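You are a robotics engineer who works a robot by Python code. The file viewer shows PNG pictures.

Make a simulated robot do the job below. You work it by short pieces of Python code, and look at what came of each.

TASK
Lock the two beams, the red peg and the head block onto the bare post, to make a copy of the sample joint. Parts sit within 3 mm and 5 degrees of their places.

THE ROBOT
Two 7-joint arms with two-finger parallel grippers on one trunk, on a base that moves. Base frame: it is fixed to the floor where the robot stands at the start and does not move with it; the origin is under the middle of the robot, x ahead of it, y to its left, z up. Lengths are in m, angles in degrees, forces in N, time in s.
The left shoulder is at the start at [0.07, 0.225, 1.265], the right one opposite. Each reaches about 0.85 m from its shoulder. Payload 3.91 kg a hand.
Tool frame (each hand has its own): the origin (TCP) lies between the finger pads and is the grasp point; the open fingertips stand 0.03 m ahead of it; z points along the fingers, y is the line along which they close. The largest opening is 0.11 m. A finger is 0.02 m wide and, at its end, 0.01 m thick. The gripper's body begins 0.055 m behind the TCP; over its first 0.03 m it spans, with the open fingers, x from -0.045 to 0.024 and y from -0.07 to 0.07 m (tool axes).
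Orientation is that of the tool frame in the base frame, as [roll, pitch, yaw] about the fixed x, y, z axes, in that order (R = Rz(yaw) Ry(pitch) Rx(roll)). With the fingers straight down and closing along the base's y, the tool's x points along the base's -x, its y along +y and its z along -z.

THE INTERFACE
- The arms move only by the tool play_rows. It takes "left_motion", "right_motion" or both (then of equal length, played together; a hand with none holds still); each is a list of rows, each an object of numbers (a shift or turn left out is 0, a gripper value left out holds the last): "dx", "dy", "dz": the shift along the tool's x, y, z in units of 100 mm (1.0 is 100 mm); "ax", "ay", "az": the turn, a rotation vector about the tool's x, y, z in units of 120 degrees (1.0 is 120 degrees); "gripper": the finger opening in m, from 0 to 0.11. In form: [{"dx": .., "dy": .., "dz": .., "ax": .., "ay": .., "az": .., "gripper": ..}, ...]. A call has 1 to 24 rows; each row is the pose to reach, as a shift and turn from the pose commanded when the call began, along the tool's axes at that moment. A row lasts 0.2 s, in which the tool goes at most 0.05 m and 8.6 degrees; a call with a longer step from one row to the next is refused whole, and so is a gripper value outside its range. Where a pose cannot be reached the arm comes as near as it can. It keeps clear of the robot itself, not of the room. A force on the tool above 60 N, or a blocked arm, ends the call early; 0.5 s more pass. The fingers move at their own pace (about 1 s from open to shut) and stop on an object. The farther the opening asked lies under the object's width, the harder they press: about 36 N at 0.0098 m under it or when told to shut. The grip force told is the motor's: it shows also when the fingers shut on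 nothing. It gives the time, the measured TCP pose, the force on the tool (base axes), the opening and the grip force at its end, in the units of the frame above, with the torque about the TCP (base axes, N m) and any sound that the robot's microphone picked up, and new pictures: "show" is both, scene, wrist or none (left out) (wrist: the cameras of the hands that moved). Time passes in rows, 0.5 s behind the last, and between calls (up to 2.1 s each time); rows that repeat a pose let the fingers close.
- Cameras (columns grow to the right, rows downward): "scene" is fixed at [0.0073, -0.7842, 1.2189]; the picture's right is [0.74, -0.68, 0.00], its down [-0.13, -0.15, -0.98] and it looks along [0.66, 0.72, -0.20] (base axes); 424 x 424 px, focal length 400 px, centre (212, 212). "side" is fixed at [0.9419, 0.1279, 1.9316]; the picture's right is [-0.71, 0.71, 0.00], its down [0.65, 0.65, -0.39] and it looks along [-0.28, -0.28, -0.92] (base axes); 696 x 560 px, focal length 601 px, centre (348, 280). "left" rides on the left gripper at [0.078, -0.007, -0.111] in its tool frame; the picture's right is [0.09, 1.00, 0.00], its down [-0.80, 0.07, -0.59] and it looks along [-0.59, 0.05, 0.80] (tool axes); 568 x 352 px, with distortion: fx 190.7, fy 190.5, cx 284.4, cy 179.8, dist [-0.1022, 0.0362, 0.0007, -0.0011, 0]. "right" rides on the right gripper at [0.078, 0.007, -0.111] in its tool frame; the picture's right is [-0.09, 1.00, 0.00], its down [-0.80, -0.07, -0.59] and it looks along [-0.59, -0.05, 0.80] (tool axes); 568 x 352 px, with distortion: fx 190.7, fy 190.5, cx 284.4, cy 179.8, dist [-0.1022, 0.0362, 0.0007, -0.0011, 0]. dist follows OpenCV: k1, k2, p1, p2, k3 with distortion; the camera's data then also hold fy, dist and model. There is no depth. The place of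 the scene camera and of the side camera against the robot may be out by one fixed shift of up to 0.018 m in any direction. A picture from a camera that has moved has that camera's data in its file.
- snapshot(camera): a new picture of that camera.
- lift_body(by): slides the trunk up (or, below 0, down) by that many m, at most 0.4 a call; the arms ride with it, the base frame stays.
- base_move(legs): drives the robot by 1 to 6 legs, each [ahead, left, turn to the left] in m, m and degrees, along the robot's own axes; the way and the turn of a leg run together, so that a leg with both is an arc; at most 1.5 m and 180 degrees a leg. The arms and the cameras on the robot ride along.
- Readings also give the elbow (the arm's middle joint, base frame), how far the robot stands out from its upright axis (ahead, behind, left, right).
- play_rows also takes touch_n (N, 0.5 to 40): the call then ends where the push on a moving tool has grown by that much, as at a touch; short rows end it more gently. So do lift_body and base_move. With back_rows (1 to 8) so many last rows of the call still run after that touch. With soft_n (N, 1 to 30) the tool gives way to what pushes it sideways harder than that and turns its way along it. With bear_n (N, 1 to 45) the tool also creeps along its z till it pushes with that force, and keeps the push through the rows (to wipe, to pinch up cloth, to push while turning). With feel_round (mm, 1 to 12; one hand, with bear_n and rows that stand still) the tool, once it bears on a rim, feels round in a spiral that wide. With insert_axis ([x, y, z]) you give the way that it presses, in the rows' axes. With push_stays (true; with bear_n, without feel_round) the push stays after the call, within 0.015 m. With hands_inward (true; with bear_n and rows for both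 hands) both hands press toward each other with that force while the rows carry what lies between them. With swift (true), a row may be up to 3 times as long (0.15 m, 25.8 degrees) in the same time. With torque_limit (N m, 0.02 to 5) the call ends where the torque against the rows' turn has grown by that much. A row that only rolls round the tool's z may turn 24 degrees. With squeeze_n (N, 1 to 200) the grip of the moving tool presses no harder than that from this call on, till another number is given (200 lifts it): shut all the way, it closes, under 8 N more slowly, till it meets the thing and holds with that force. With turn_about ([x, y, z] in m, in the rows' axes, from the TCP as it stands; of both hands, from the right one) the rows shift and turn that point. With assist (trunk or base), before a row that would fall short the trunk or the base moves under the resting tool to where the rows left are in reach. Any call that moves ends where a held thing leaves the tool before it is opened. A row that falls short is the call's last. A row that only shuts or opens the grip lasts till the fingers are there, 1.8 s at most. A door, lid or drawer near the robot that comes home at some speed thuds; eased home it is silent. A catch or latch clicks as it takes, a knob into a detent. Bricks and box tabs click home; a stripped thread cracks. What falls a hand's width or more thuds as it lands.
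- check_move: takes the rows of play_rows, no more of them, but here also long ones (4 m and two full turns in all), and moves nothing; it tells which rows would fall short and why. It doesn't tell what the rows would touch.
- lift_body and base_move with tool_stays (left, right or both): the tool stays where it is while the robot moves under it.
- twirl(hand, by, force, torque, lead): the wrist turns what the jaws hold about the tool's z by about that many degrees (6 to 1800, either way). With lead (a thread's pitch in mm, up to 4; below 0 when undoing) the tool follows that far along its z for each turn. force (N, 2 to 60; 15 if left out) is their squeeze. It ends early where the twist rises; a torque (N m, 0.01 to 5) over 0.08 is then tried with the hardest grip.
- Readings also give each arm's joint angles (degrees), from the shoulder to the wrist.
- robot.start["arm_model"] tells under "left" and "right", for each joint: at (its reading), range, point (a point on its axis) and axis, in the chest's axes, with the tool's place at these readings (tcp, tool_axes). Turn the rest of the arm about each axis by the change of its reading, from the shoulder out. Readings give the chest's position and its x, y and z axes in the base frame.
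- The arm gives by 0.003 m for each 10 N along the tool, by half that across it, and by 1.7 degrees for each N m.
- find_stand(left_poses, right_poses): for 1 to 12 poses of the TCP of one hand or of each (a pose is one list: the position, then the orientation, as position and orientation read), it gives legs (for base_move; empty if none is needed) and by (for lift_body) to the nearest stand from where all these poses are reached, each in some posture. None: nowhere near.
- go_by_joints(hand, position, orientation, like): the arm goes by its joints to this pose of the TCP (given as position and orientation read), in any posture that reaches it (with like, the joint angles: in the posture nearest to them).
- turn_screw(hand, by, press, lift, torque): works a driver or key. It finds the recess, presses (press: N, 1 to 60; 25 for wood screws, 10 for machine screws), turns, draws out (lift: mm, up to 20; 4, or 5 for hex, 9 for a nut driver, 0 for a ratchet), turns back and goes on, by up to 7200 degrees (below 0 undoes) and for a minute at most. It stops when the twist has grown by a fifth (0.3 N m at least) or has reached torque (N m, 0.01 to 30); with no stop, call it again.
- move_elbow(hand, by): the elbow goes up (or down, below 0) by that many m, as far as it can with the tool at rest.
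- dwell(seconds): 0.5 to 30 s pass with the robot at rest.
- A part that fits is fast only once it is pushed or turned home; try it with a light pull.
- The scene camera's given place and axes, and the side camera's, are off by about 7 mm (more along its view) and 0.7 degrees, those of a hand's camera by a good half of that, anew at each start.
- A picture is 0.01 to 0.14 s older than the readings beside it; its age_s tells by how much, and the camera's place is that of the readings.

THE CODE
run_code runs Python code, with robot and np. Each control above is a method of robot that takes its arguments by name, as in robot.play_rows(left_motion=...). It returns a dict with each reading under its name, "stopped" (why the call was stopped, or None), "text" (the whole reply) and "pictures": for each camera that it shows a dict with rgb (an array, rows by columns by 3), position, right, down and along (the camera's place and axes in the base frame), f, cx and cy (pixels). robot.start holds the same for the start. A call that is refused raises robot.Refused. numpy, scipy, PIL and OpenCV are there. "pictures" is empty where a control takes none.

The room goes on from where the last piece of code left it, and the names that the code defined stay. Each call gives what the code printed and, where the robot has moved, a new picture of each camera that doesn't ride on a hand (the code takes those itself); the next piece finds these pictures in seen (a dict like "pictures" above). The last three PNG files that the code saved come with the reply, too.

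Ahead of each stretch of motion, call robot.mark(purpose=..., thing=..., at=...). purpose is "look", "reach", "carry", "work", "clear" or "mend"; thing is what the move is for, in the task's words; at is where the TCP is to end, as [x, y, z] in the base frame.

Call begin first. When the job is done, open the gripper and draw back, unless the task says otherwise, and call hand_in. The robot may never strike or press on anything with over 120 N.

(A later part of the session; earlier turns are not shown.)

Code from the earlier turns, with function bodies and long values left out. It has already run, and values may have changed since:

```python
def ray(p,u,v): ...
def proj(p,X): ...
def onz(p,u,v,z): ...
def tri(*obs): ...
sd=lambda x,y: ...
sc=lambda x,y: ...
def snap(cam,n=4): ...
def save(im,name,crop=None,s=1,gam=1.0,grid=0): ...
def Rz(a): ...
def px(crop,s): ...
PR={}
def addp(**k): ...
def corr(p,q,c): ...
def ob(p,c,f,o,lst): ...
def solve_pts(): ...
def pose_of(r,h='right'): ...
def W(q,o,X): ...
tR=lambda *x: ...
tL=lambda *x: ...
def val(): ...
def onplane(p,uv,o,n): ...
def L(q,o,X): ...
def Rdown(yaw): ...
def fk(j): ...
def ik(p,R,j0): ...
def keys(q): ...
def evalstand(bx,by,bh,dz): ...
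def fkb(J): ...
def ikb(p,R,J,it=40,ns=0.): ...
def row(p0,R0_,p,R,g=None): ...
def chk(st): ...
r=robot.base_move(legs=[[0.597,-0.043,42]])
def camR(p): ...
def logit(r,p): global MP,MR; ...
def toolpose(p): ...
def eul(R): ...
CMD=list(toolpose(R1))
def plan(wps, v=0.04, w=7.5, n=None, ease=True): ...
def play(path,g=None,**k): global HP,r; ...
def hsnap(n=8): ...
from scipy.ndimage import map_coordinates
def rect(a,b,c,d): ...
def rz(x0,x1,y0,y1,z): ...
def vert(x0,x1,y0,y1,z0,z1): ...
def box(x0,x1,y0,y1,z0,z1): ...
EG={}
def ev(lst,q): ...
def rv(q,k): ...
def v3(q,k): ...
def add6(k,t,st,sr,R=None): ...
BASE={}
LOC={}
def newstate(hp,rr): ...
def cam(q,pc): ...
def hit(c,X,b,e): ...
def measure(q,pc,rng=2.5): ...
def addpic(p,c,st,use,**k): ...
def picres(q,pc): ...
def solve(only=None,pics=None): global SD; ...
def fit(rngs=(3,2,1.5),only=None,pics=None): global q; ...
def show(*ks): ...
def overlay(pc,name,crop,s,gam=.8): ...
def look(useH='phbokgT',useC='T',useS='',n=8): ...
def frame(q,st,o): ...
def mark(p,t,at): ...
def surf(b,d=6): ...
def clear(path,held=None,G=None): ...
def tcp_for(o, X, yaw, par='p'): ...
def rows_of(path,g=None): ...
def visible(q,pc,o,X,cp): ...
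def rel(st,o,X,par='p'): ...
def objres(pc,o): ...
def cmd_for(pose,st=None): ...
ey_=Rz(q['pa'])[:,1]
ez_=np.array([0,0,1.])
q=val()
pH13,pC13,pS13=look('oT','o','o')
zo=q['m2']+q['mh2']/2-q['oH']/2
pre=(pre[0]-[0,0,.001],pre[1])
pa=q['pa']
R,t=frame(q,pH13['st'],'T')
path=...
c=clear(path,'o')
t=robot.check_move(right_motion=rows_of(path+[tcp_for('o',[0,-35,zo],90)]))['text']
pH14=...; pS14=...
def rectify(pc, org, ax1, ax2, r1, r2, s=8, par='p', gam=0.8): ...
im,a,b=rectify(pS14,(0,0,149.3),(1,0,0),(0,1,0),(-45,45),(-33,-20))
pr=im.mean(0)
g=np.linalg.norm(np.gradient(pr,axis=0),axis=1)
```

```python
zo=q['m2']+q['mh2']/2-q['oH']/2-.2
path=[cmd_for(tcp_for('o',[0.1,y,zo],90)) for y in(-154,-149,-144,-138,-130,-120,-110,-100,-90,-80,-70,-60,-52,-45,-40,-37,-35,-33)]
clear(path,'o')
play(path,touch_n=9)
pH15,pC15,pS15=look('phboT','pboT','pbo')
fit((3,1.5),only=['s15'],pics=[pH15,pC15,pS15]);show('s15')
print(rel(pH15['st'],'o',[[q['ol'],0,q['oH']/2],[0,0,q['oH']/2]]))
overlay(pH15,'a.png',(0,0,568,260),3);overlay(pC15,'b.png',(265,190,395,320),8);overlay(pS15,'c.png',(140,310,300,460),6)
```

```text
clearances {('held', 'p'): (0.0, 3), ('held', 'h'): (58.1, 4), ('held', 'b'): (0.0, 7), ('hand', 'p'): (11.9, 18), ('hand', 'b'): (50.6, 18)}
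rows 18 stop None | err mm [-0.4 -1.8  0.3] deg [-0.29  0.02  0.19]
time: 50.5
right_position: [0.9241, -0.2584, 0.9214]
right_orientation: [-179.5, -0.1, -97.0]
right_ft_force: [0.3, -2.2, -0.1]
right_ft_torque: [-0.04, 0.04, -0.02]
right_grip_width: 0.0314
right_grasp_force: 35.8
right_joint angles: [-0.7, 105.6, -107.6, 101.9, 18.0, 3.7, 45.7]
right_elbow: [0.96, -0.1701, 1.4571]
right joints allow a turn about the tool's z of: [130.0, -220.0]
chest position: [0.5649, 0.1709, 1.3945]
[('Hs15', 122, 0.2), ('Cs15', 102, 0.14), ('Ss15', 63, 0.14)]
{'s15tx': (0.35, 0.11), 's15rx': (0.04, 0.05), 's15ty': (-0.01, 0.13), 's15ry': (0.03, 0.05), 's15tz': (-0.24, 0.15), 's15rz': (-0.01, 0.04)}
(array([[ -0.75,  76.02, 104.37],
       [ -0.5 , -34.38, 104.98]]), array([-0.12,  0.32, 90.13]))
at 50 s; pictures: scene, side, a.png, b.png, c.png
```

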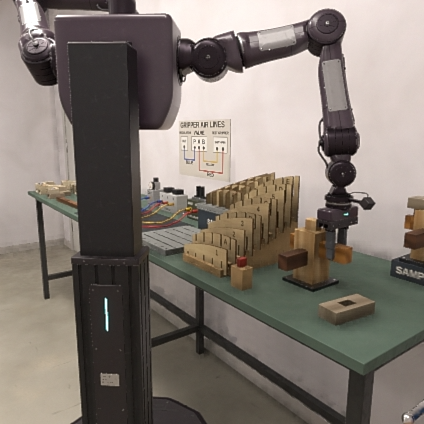

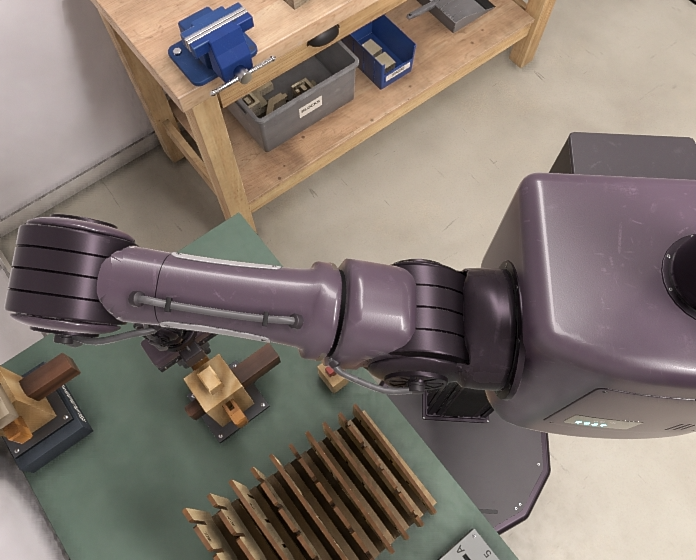

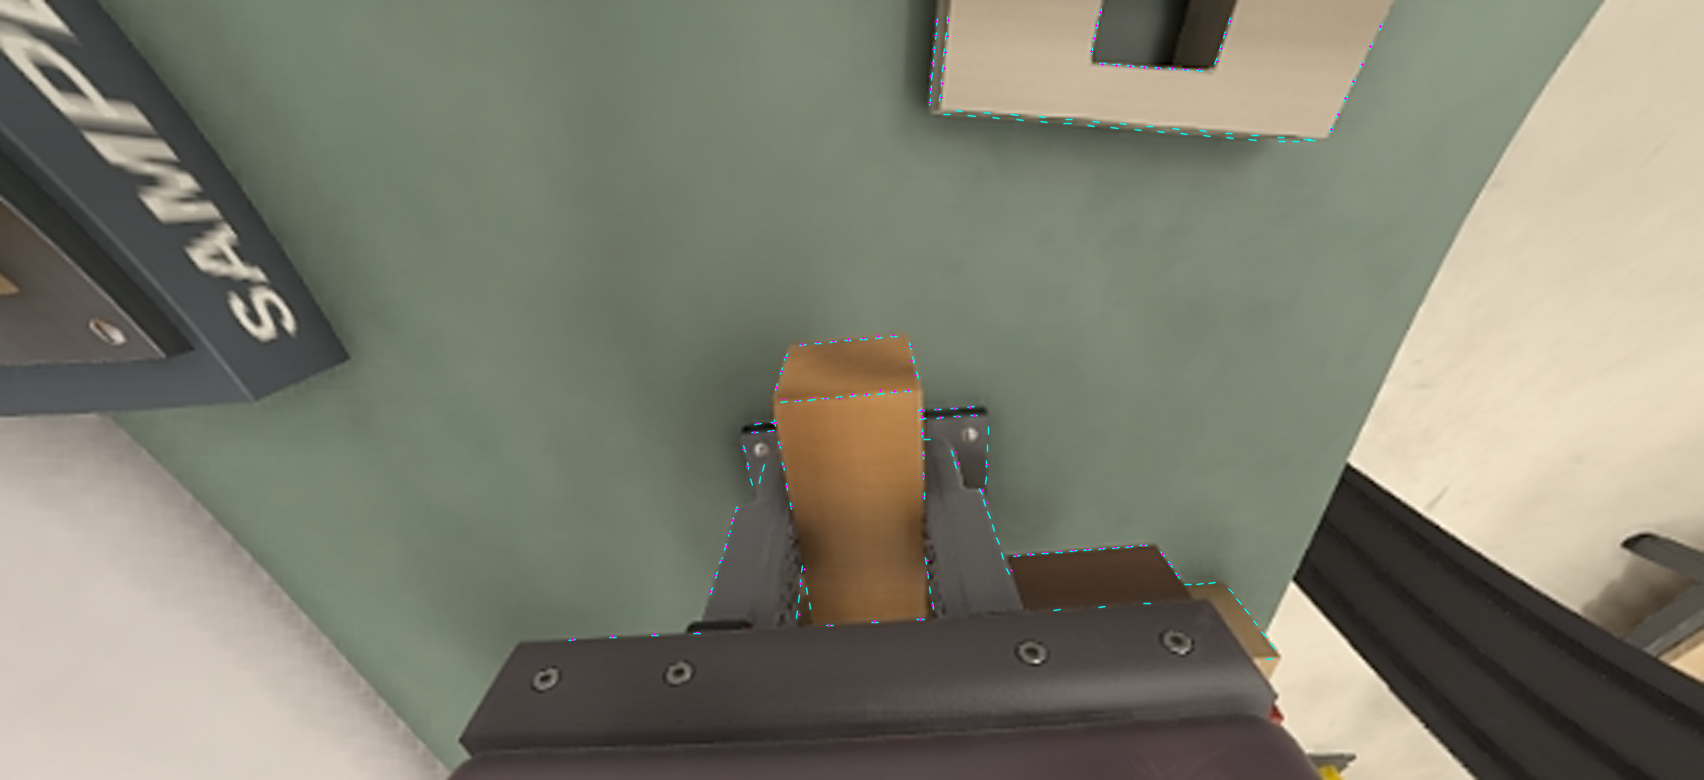

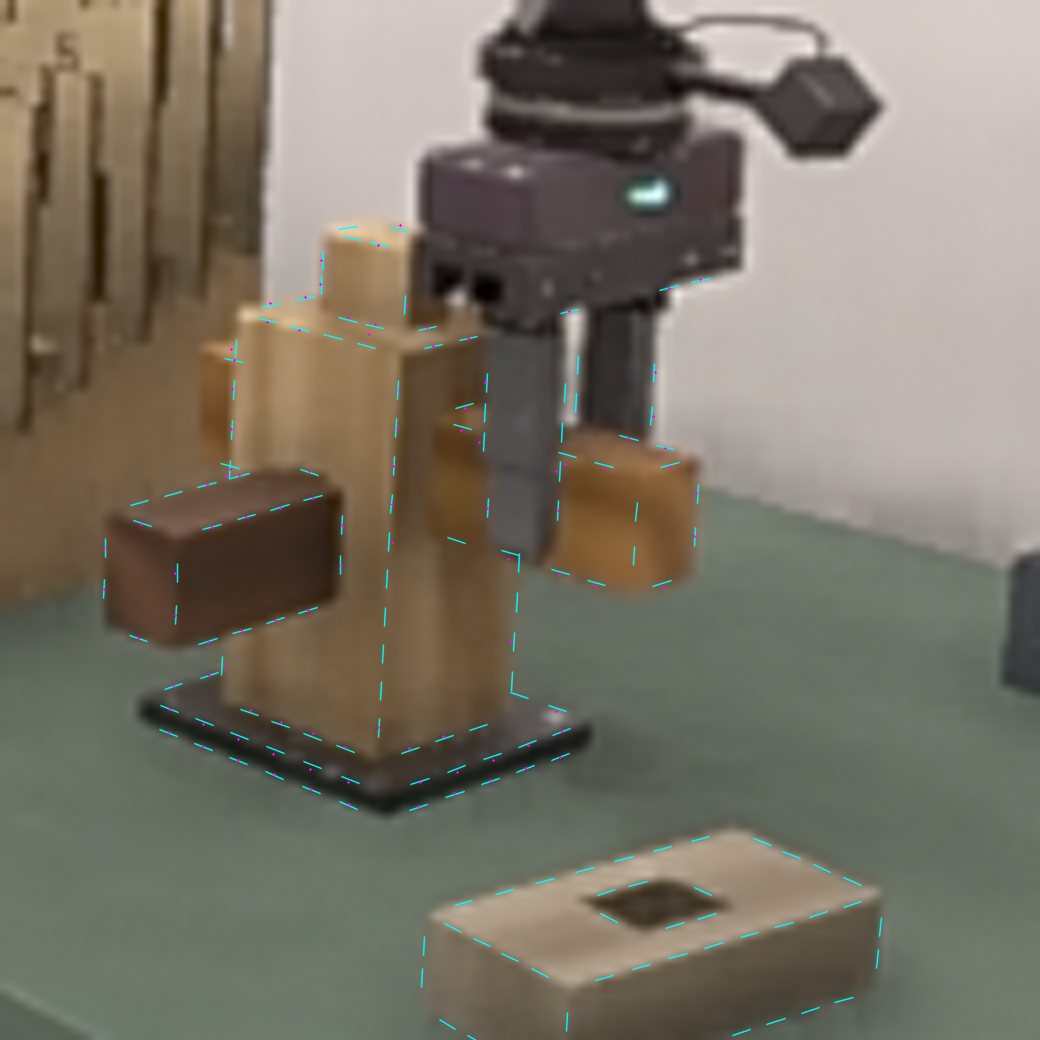

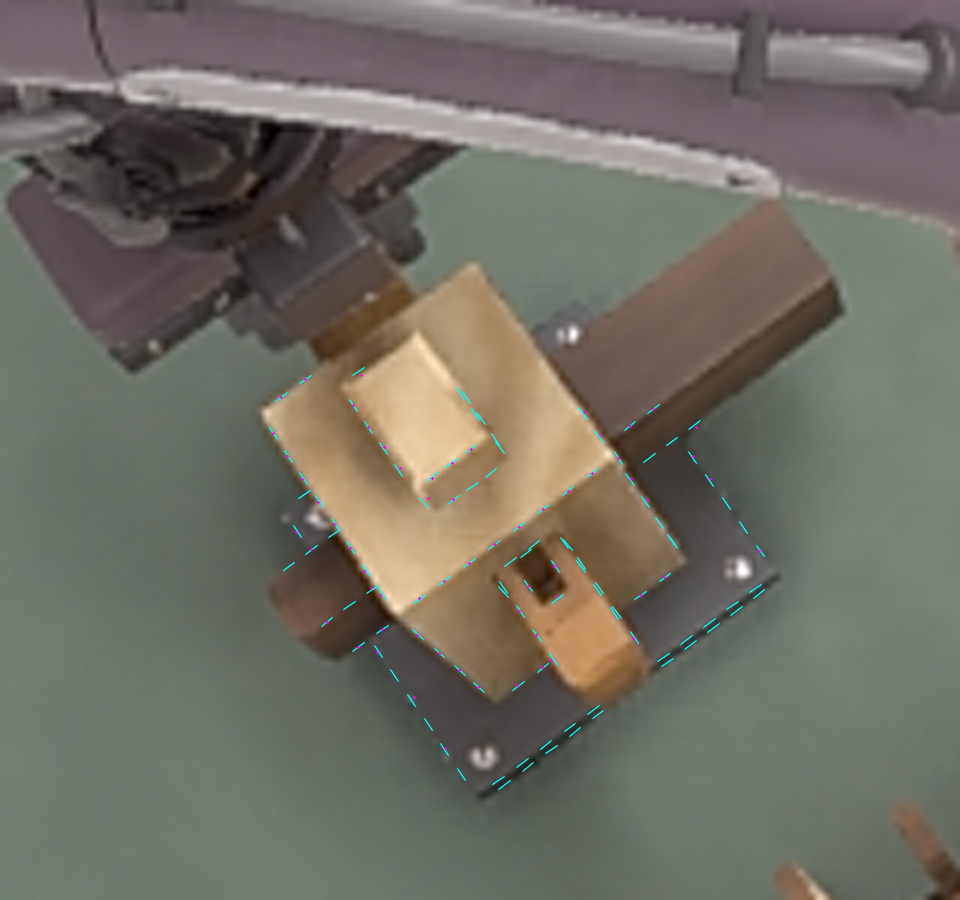

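```python
mark('work','orange beam',r['right_position'])
c0=CMD[0].copy()
play([(c0+ey_*d/1000,CMD[1]) for d in(2,4,6)],touch_n=15)
pH16,pC16,pS16=look('phboT','pboT','pbo')
fit((2,1.5),only=['s16'],pics=[pH16,pC16,pS16])
X,_=rel(pH16['st'],'o',[[q['ol'],0,q['oH']/2],[0,0,q['oH']/2]]);print(X)
F=-np.array(r['right_ft_force'])@ey_;print('push',F)
if F>8 and abs(X[1,1]+34.6)<1.2 and r['stopped'] is None:
    mark('clear','orange beam',c0+ez_*.07)
    play([(c0+ey_*.002,CMD[1]),(c0,CMD[1]),(c0,CMD[1])],[None,None,.052])
    add6('O',(-.3,-34.8,85.3),1,.8,Rz(90));LOC['o']=('p','O');q=val()
    pH17,pC17,pS17=look('phboT','pboT','pbo')
    fit((2,1.5));show('O','Q','g','k','o')
    overlay(pS17,'c.png',(140,310,300,460),6)
```

```text
rows 3 stop None | err mm [-1.1 -7.5  0.5] deg [-0.38  0.06  0.16]
time: 51.4
right_position: [0.9241, -0.2583, 0.9216]
right_orientation: [-179.6, -0.2, -97.0]
right_ft_force: [-1.5, -11.2, -3.6]
right_ft_torque: [0.13, 0.0, 0.04]
right_grip_width: 0.0314
right_grasp_force: 35.6
right_joint angles: [-0.7, 106.0, -107.2, 102.5, 17.4, 3.4, 45.6]
right_elbow: [0.9579, -0.1688, 1.4589]
right joints allow a turn about the tool's z of: [130.0, -220.0]
chest position: [0.5649, 0.1679, 1.3938]
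[('Hs16', 122, 0.26), ('Cs16', 100, 0.13), ('Ss16', 66, 0.14)]
[[ -0.69  76.16 104.33]
 [ -0.47 -34.23 105.11]]
push 11.298539654015661
rows 3 stop None | err mm [-0.   0.5  0.3] deg [-0.   -0.2   0.18]
time: 52.7
right_position: [0.9237, -0.2581, 0.9208]
right_orientation: [-179.3, 0.2, -96.9]
right_ft_force: [-0.2, -1.1, 0.3]
right_ft_torque: [-0.02, -0.04, 0.01]
right_grip_width: 0.0516
right_grasp_force: 0.0
right_joint angles: [-0.7, 105.4, -107.7, 101.8, 18.5, 3.7, 45.7]
right_elbow: [0.9587, -0.1705, 1.4575]
right joints allow a turn about the tool's z of: [130.0, -220.0]
chest position: [0.5655, 0.1708, 1.3931]
[('Ss0', 304, 0.11), ('Cs0', 228, 0.14), ('Hs0', 57, 0.09), ('Hs1', 237, 0.13), ('Cs1', 17, 0.07), ('Hs2', 207, 0.15), ('Cs2', 104, 0.19), ('Ss2', 104, 0.14), ('Hs3', 215, 0.15), ('Cs3', 104, 0.18), ('Hs4', 187, 0.16), ('Hs5', 262, 0.13), ('Cs5', 115, 0.15), ('Ss5', 50, 0.1), ('Hs6', 182, 0.12), ('Cs6', 107, 0.15), ('Ss6', 84, 0.11), ('Hs7', 226, 0.16), ('Cs7', 93, 0.14), ('Ss7', 53, 0.13), ('Hs8', 177, 0.12), ('Cs8', 80, 0.14), ('Ss8', 53, 0.16), ('Hs9', 167, 0.13), ('Hs10', 191, 0.12), ('Cs10', 92, 0.14), ('Ss10', 54, 0.15), ('Hs11', 110, 0.09), ('Cs11', 131, 0.12), ('Ss11', 33, 0.1), ('Hs12', 85, 0.13), ('Hs13', 64, 0.12), ('Cs13', 15, 0.1), ('Ss13', 33, 0.18), ('Hs14', 143, 0.13), ('Cs14', 134, 0.13), ('Ss14', 100, 0.13), ('Hs15', 120, 0.17), ('Cs15', 103, 0.14), ('Ss15', 63, 0.12), ('Hs16', 121, 0.18), ('Cs16', 101, 0.13), ('Ss16', 65, 0.13), ('Hs17', 139, 0.16), ('Cs17', 105, 0.13), ('Ss17', 63, 0.13)]
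{'ox': (1126.58, 0.29), 'oy': (-239.28, 0.15), 'oa': (177.17, 0.06), 'ol': (110.38, 0.88), 'o1': (69.12, 0.38), 'o2': (84.6, 0.33), 'ow': (4.4, 0.13), 'kx': (764.38, 0.21), 'ky': (-78.25, 0.2), 'ka': (-6.86, 0.23), 'kL': (17.69, 0.08), 'kW': (23.55, 0.1), 'kH': (57.74, 0.27), 'gL': (11.67, 0.09), 'gW': (6.73, 0.09), 'gT': (80.7, 0.38), 'gB': (62.04, 10.0), 'oH': (38.89, 0.13), 'oW': (15.93, 0.03), 'oL': (79.9, 0.23), 'ob_': (9.97, 0.05), 'gx': (764.37, 0.24), 'gy': (-78.34, 0.28), 'ga': (-6.19, 0.64), 'Qtx': (-35.65, 0.15), 'Qrx': (0.05, 0.19), 'Qty': (-0.13, 0.12), 'Qry': (-0.68, 0.19), 'Qtz': (59.92, 0.21), 'Qrz': (0.24, 0.08), 'Otx': (-0.34, 0.23), 'Orx': (-0.3, 0.19), 'Oty': (-34.86, 0.28), 'Ory': (0.25, 0.33), 'Otz': (84.93, 0.34), 'Orz': (-0.09, 0.1)}
at 53 s; pictures: scene, side, c.png
```

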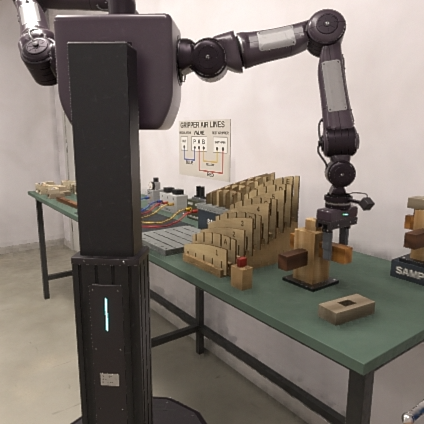

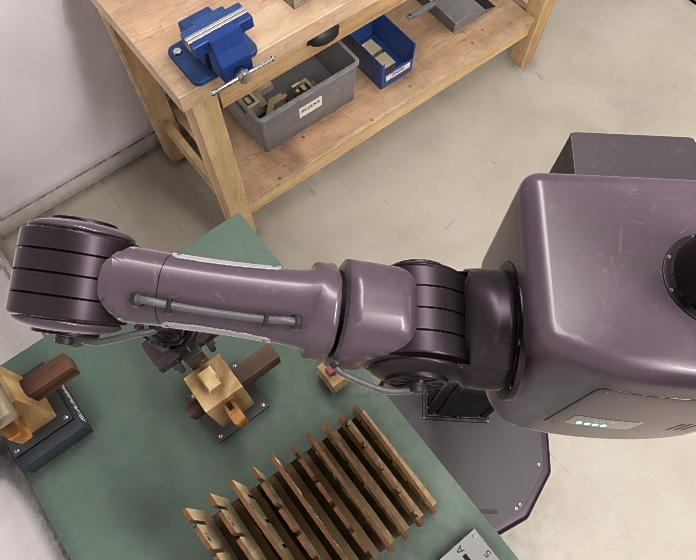

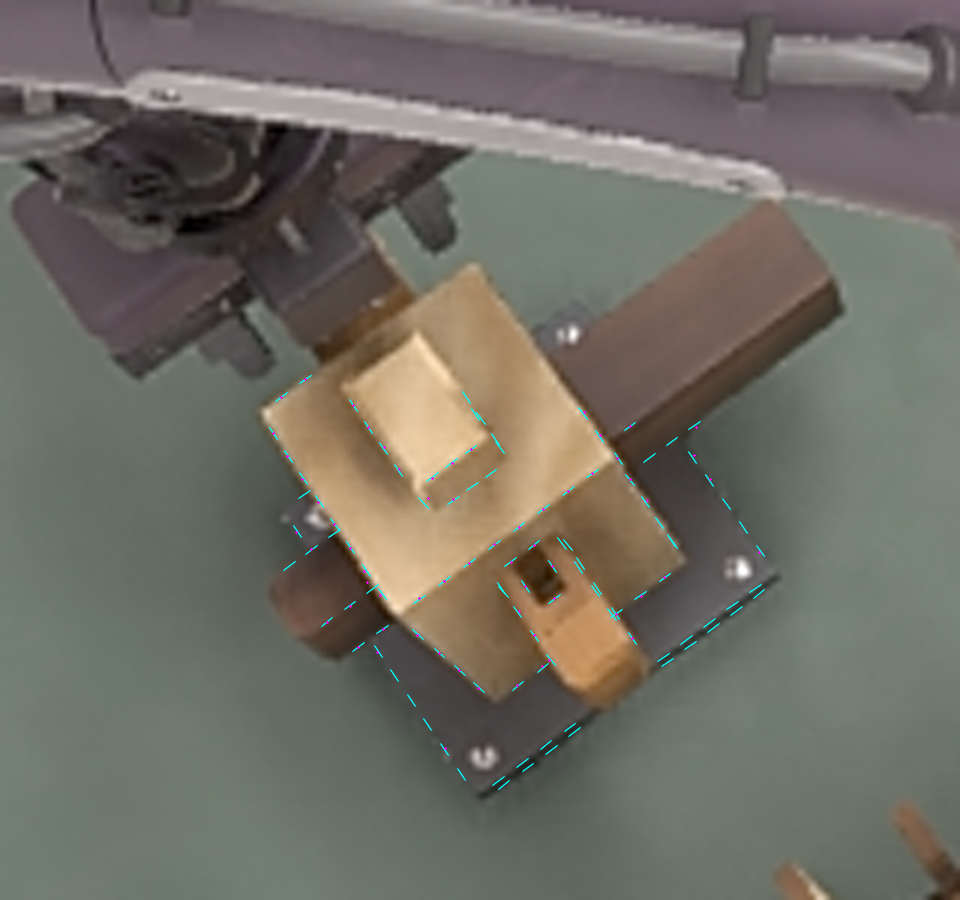

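```python
ky=q['ka']+270
gp=W(q,'g',[0,5.5,91.5]);mark('reach','red peg',gp)
path=plan([(W(q,'p',[-1,-79,168]),ky),(W(q,'p',[-70,-66,190]),ky),(W(q,'p',[-150,35,178]),ky),(W(q,'g',[0,5.5,135]),ky)],v=.036)
c=clear(path,None,26);t=robot.check_move(right_motion=rows_of(path+[(gp,Rdown(ky))]))['text'];print(t,len(path))
if c>8 and t=='every row is in reach':
    play(path,[None]*5+[.044]*(len(path)-5))
    pH18,pC18,pS18=look('pbokgT','pbokT','pbo')
    overlay(pH18,'a.png',(0,0,568,260),3)
```

```text
clearances {('hand', 'p'): (16.7, 1), ('hand', 'b'): (49.2, 9), ('hand', 'o'): (8.9, 2), ('hand', 'g'): (28.4, 11), ('hand', 'k'): (48.0, 11)}
every row is in reach 11
rows 11 stop None | err mm [ 0.2  0.  -1. ] deg [-0.06  0.06 -0.02]
time: 56.0
right_position: [0.7659, -0.074, 0.9335]
right_orientation: [179.9, -0.1, -96.8]
right_ft_force: [-0.6, 0.4, -0.8]
right_ft_torque: [0.01, -0.01, 0.0]
right_grip_width: 0.0433
right_grasp_force: 0.0
right_joint angles: [-0.6, 94.4, -114.1, 133.9, 30.5, -35.1, 28.5]
right_elbow: [0.9626, -0.1747, 1.4005]
right joints allow a turn about the tool's z of: [140.0, -200.0]
chest position: [0.5649, 0.1715, 1.3953]
at 56 s; pictures: scene, side, a.png
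```

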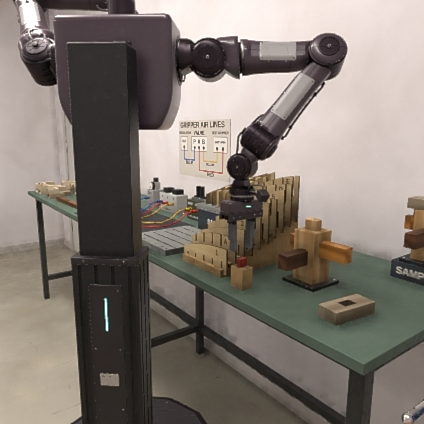

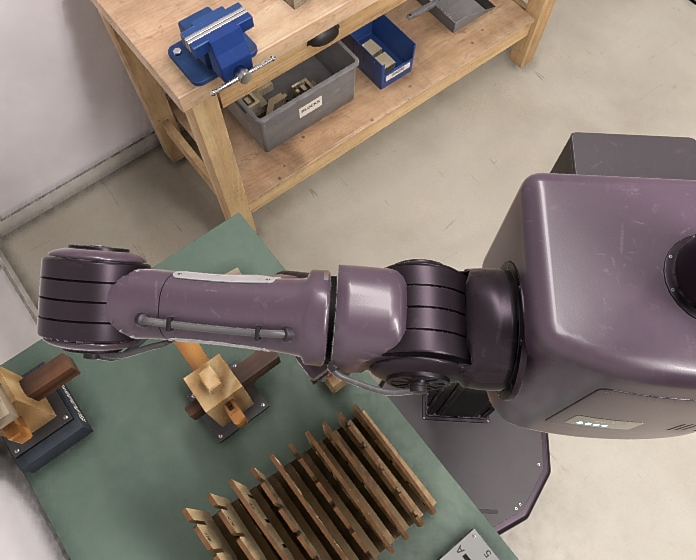

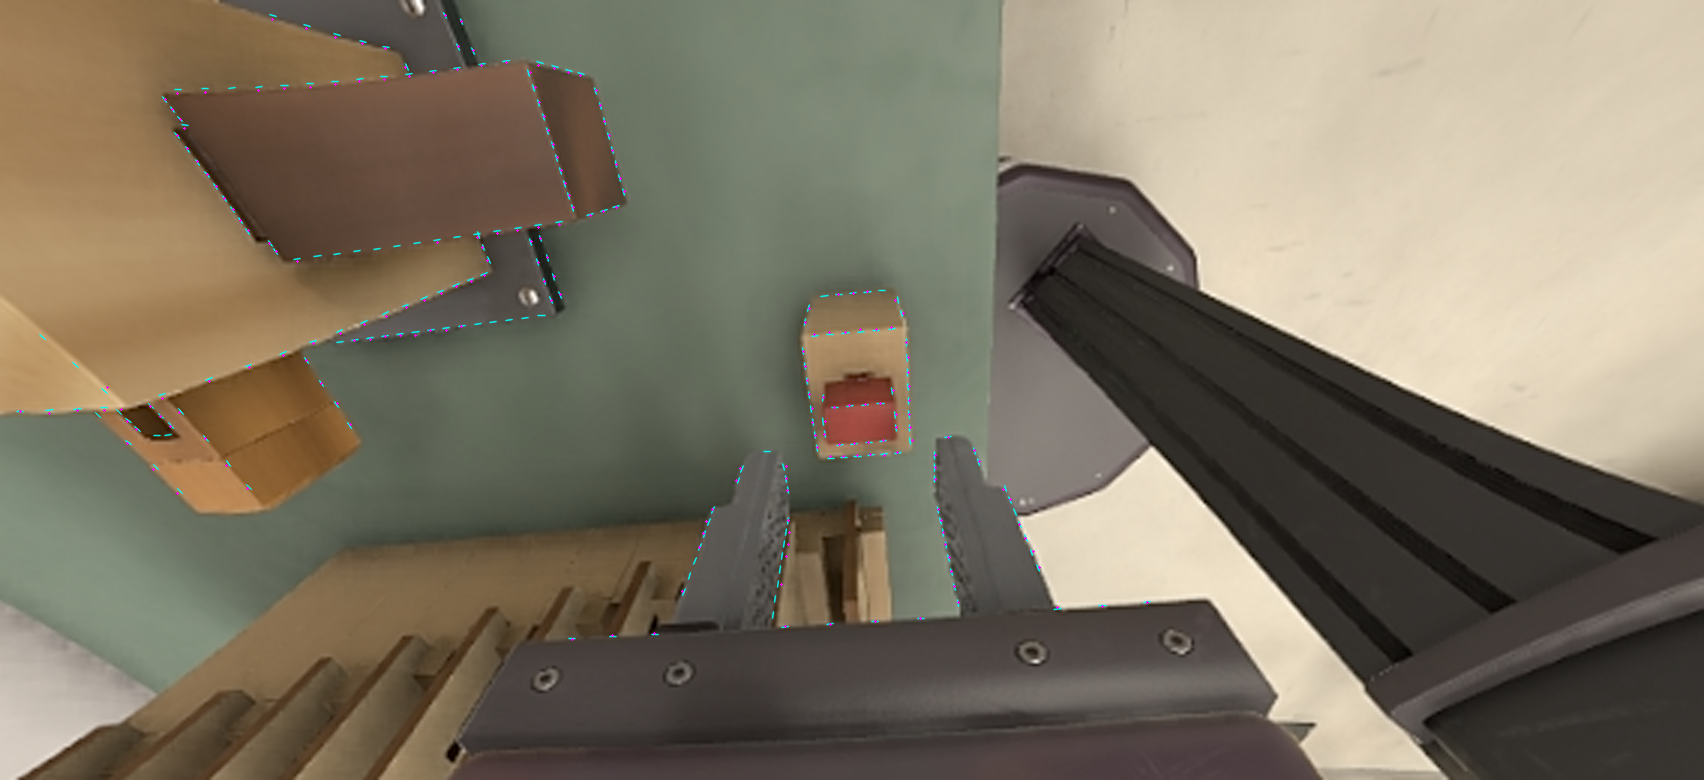

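```python
EG['g']+=rz('-gL','gL','-gW','gW','gB');PR['gB'][0]=60.5
fit((2,1.5));show('g','k','O','Q','o','s18')
tg=cmd_for((W(q,'g',[0,5.5,92]),Rdown(q['ka']+270)))
path=plan([tg],v=.018);clear(path)
play(path)
pH19,pC19,_=look('pbokgT','pbokT')
fit((2,1.5),only=['s19'],pics=[pH19,pC19]);show('s19')
R,t=frame(q,pH19['st'],'T');print(L(q,'g',t/1000),eul(R))
overlay(pH19,'a.png',(220,100,360,215),9)
```

```text
[('Ss0', 304, 0.11), ('Cs0', 229, 0.14), ('Hs0', 57, 0.1), ('Hs1', 237, 0.12), ('Cs1', 17, 0.08), ('Hs2', 207, 0.14), ('Cs2', 104, 0.2), ('Ss2', 104, 0.14), ('Hs3', 215, 0.15), ('Cs3', 104, 0.19), ('Hs4', 187, 0.17), ('Hs5', 262, 0.13), ('Cs5', 115, 0.15), ('Ss5', 49, 0.1), ('Hs6', 186, 0.11), ('Cs6', 107, 0.15), ('Ss6', 83, 0.12), ('Hs7', 226, 0.17), ('Cs7', 95, 0.15), ('Ss7', 53, 0.13), ('Hs8', 176, 0.13), ('Cs8', 80, 0.15), ('Ss8', 53, 0.16), ('Hs9', 167, 0.13), ('Hs10', 191, 0.1), ('Cs10', 90, 0.13), ('Ss10', 54, 0.14), ('Hs11', 110, 0.1), ('Cs11', 131, 0.13), ('Ss11', 33, 0.09), ('Hs12', 85, 0.13), ('Hs13', 64, 0.12), ('Cs13', 15, 0.11), ('Ss13', 33, 0.19), ('Hs14', 144, 0.13), ('Cs14', 135, 0.14), ('Ss14', 100, 0.13), ('Hs15', 120, 0.17), ('Cs15', 103, 0.14), ('Ss15', 63, 0.11), ('Hs16', 121, 0.19), ('Cs16', 101, 0.13), ('Ss16', 65, 0.12), ('Hs17', 140, 0.16), ('Cs17', 106, 0.13), ('Ss17', 62, 0.12), ('Hs18', 228, 0.13), ('Cs18', 139, 0.12), ('Ss18', 53, 0.14)]
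{'ox': (1126.68, 0.28), 'oy': (-239.23, 0.15), 'oa': (177.17, 0.06), 'ol': (110.51, 0.88), 'o1': (69.27, 0.37), 'o2': (85.07, 0.28), 'ow': (4.42, 0.09), 'kx': (764.32, 0.17), 'ky': (-78.43, 0.18), 'ka': (-6.92, 0.19), 'kL': (17.76, 0.06), 'kW': (23.59, 0.08), 'kH': (57.47, 0.23), 'gL': (11.72, 0.08), 'gW': (6.72, 0.07), 'gT': (80.33, 0.32), 'gB': (61.85, 10.0), 'oH': (39.02, 0.11), 'oW': (15.92, 0.03), 'oL': (79.84, 0.22), 'ob_': (9.98, 0.05), 'gx': (764.26, 0.19), 'gy': (-78.39, 0.23), 'ga': (-6.28, 0.54), 'Qtx': (-35.51, 0.11), 'Qrx': (0.09, 0.15), 'Qty': (-0.1, 0.1), 'Qry': (-0.82, 0.12), 'Qtz': (60.06, 0.14), 'Qrz': (0.29, 0.06), 'Otx': (-0.33, 0.17), 'Orx': (0.02, 0.09), 'Oty': (-34.72, 0.26), 'Ory': (0.21, 0.24), 'Otz': (85.15, 0.17), 'Orz': (-0.09, 0.08), 's18tx': (0.22, 0.18), 's18rx': (0.01, 0.04), 's18ty': (-0.25, 0.16), 's18ry': (0.04, 0.05), 's18tz': (0.49, 0.17), 's18rz': (-0.1, 0.04)}
clearances {('hand', 'k'): (6.4, 4), ('hand', 'g'): (9.6, 4), ('hand', 'rack'): (46.9, 4)}
rows 4 stop None | err mm [ 0.3 -1.2 -1.6] deg [-0.17  0.27 -0.03]
time: 57.3
right_position: [0.7649, -0.072, 0.8924]
right_orientation: [179.9, -0.1, -96.8]
right_ft_force: [-0.3, 0.5, 0.3]
right_ft_torque: [-0.02, 0.0, 0.02]
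right_grip_width: 0.0433
right_grasp_force: 0.0
right_joint angles: [0.6, 86.8, -112.0, 126.1, 26.9, -36.4, 33.7]
right_elbow: [0.9605, -0.1756, 1.3545]
right joints allow a turn about the tool's z of: [140.0, -200.0]
chest position: [0.5648, 0.1715, 1.3953]
[('Hs19', 185, 0.17), ('Cs19', 134, 0.13)]
{'s19tx': (0.8, 0.06), 's19rx': (0.08, 0.04), 's19ty': (0.5, 0.05), 's19ry': (-0.02, 0.03), 's19tz': (-0.32, 0.1), 's19rz': (-0.14, 0.03)}
[ 0.472   6.3244 91.5128] [179.8528  -0.0568 -96.976 ]
at 57 s; pictures: scene, side, a.png
```

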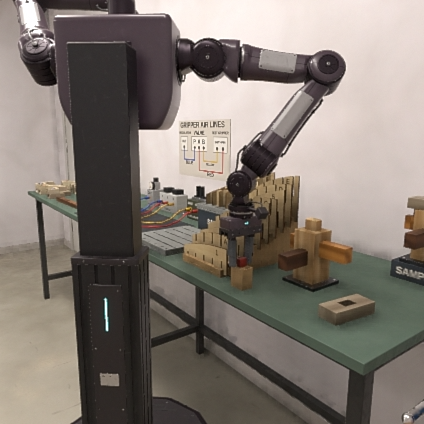

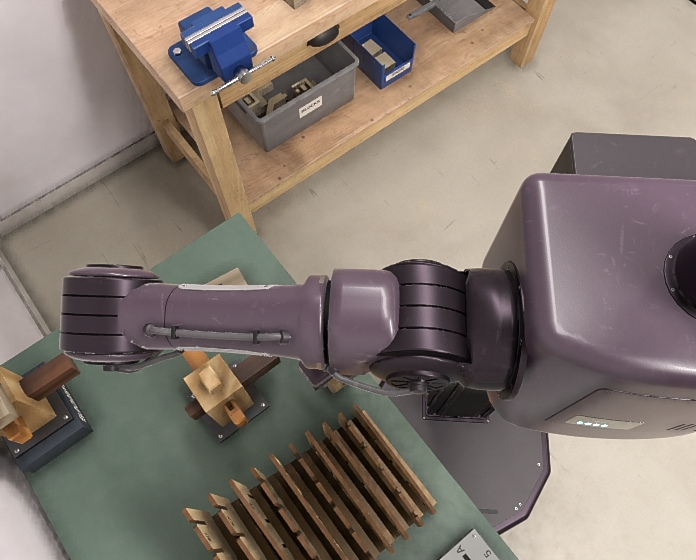

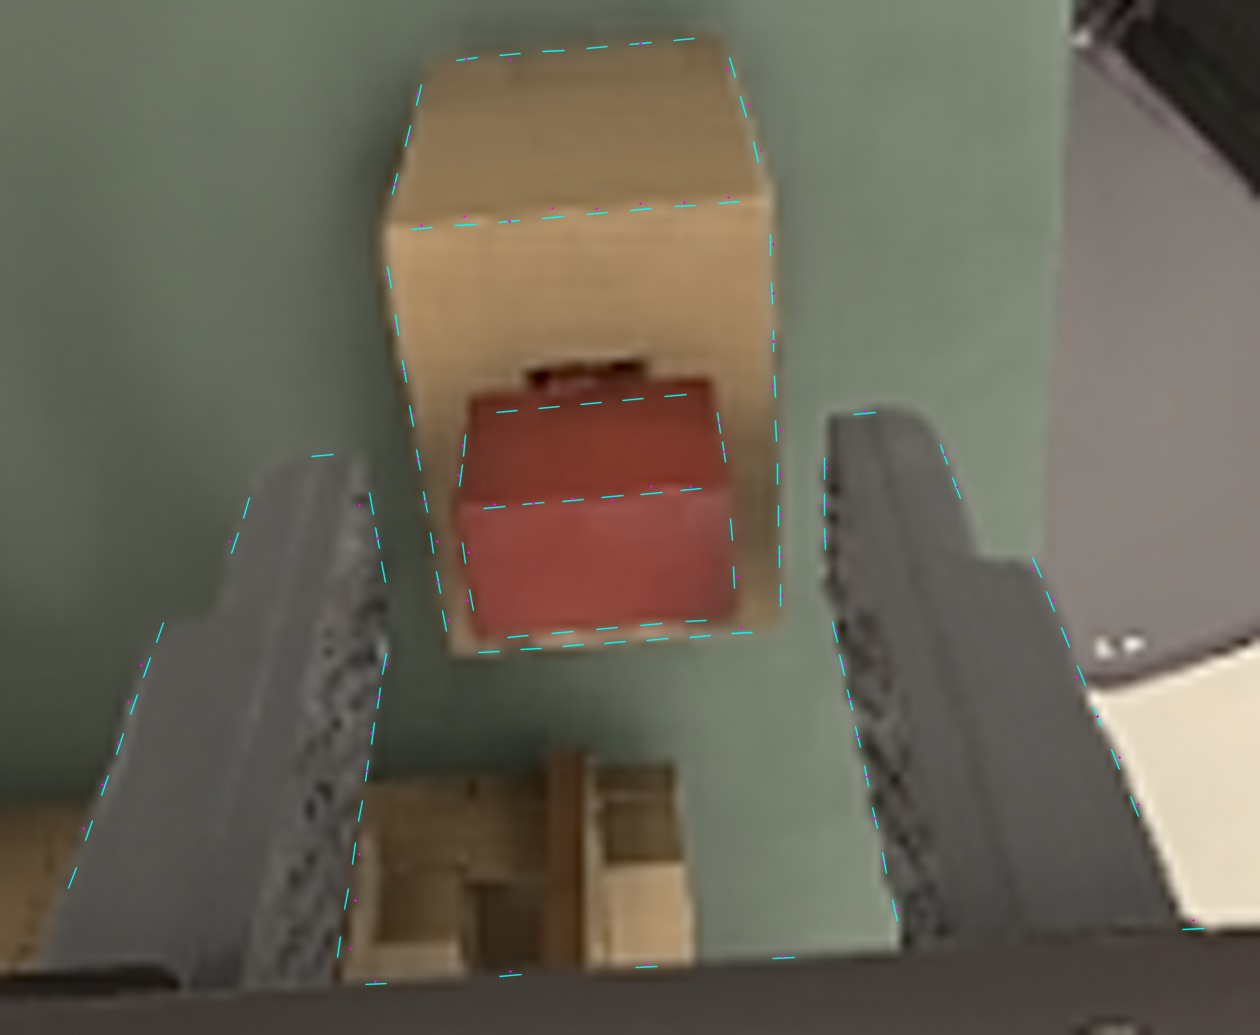

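```python
PR['gB'][:]=58.4,58.4,1.5
play([tuple(CMD)],0.0)
R,t=frame(q,pH19['st'],'T');Rg,tg_=frame(q,pH19['st'],'g')
B=np.array([[0,-1,0],[-1,0,0],[0,0,-1.]]);print(R.T@Rg,R.T@(tg_-t))
add6('X',R.T@(tg_-t)*[1,0,1],1.5,1,B);LOC['g']=('T','X');q=val()
if r['stopped'] is None and .019<r['right_grip_width']<.026:
    mark('carry','red peg',W(q,'p',[0,49,158]))
    c0=CMD[0].copy()
    play([(c0+ez_*d/1000,CMD[1]) for d in(5,15,30,48,70,95,118,128)])
    pH20,pC20,pS20=look('pbokgT','pbokgT','pbo')
    overlay(pH20,'a.png',(220,80,360,215),9);save(pC20['p'],'b.png',(210,170,290,295),9,.7);overlay(pH20,'c.png',(0,0,568,260),3)
```

```text
rows 1 stop None | err mm [-0.2  0.6 -0.8] deg [-0.21 -0.21  0.28]
time: 58.4
right_position: [0.766, -0.0723, 0.8921]
right_orientation: [-179.7, -0.2, -96.5]
right_ft_force: [-0.2, -0.3, 1.3]
right_mean force: [0.0, -0.01, 0.73]
right_ft_torque: [0.01, 0.04, 0.0]
right_grip_width: 0.0229
right_grasp_force: 35.9
right_joint angles: [0.3, 86.6, -112.2, 126.2, 28.1, -36.8, 32.6]
right_elbow: [0.9578, -0.1716, 1.3555]
right joints allow a turn about the tool's z of: [140.0, -200.0]
chest position: [0.5649, 0.1715, 1.3954]
[[-0.0122 -0.9999  0.0011]
 [-0.9999  0.0122  0.0026]
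 [-0.0026 -0.001  -1.    ]] [ 6.2204  0.2105 91.5245]
rows 8 stop None | err mm [ -0.9  -1.  -29.2] deg [-0.26 -0.22  0.29]
time: 60.1
right_position: [0.7661, -0.0727, 0.9923]
right_orientation: [-179.7, -0.3, -96.5]
right_ft_force: [0.2, -0.1, -0.4]
right_ft_torque: [0.0, 0.02, 0.03]
right_grip_width: 0.0229
right_grasp_force: 36.1
right_joint angles: [-5.8, 104.4, -116.0, 143.9, 37.4, -31.4, 19.9]
right_elbow: [0.9624, -0.1685, 1.4532]
right hand out of reach, approached as far as the arm can: row 7 (row 7: joint 4 at its end (1 is at the shoulder); short by 0.019 m and 0.0 degrees)
right joints allow a turn about the tool's z of: [150.0, -190.0]
chest position: [0.5646, 0.1719, 1.3953]
at 60 s; pictures: scene, side, a.png, b.png, c.png
```

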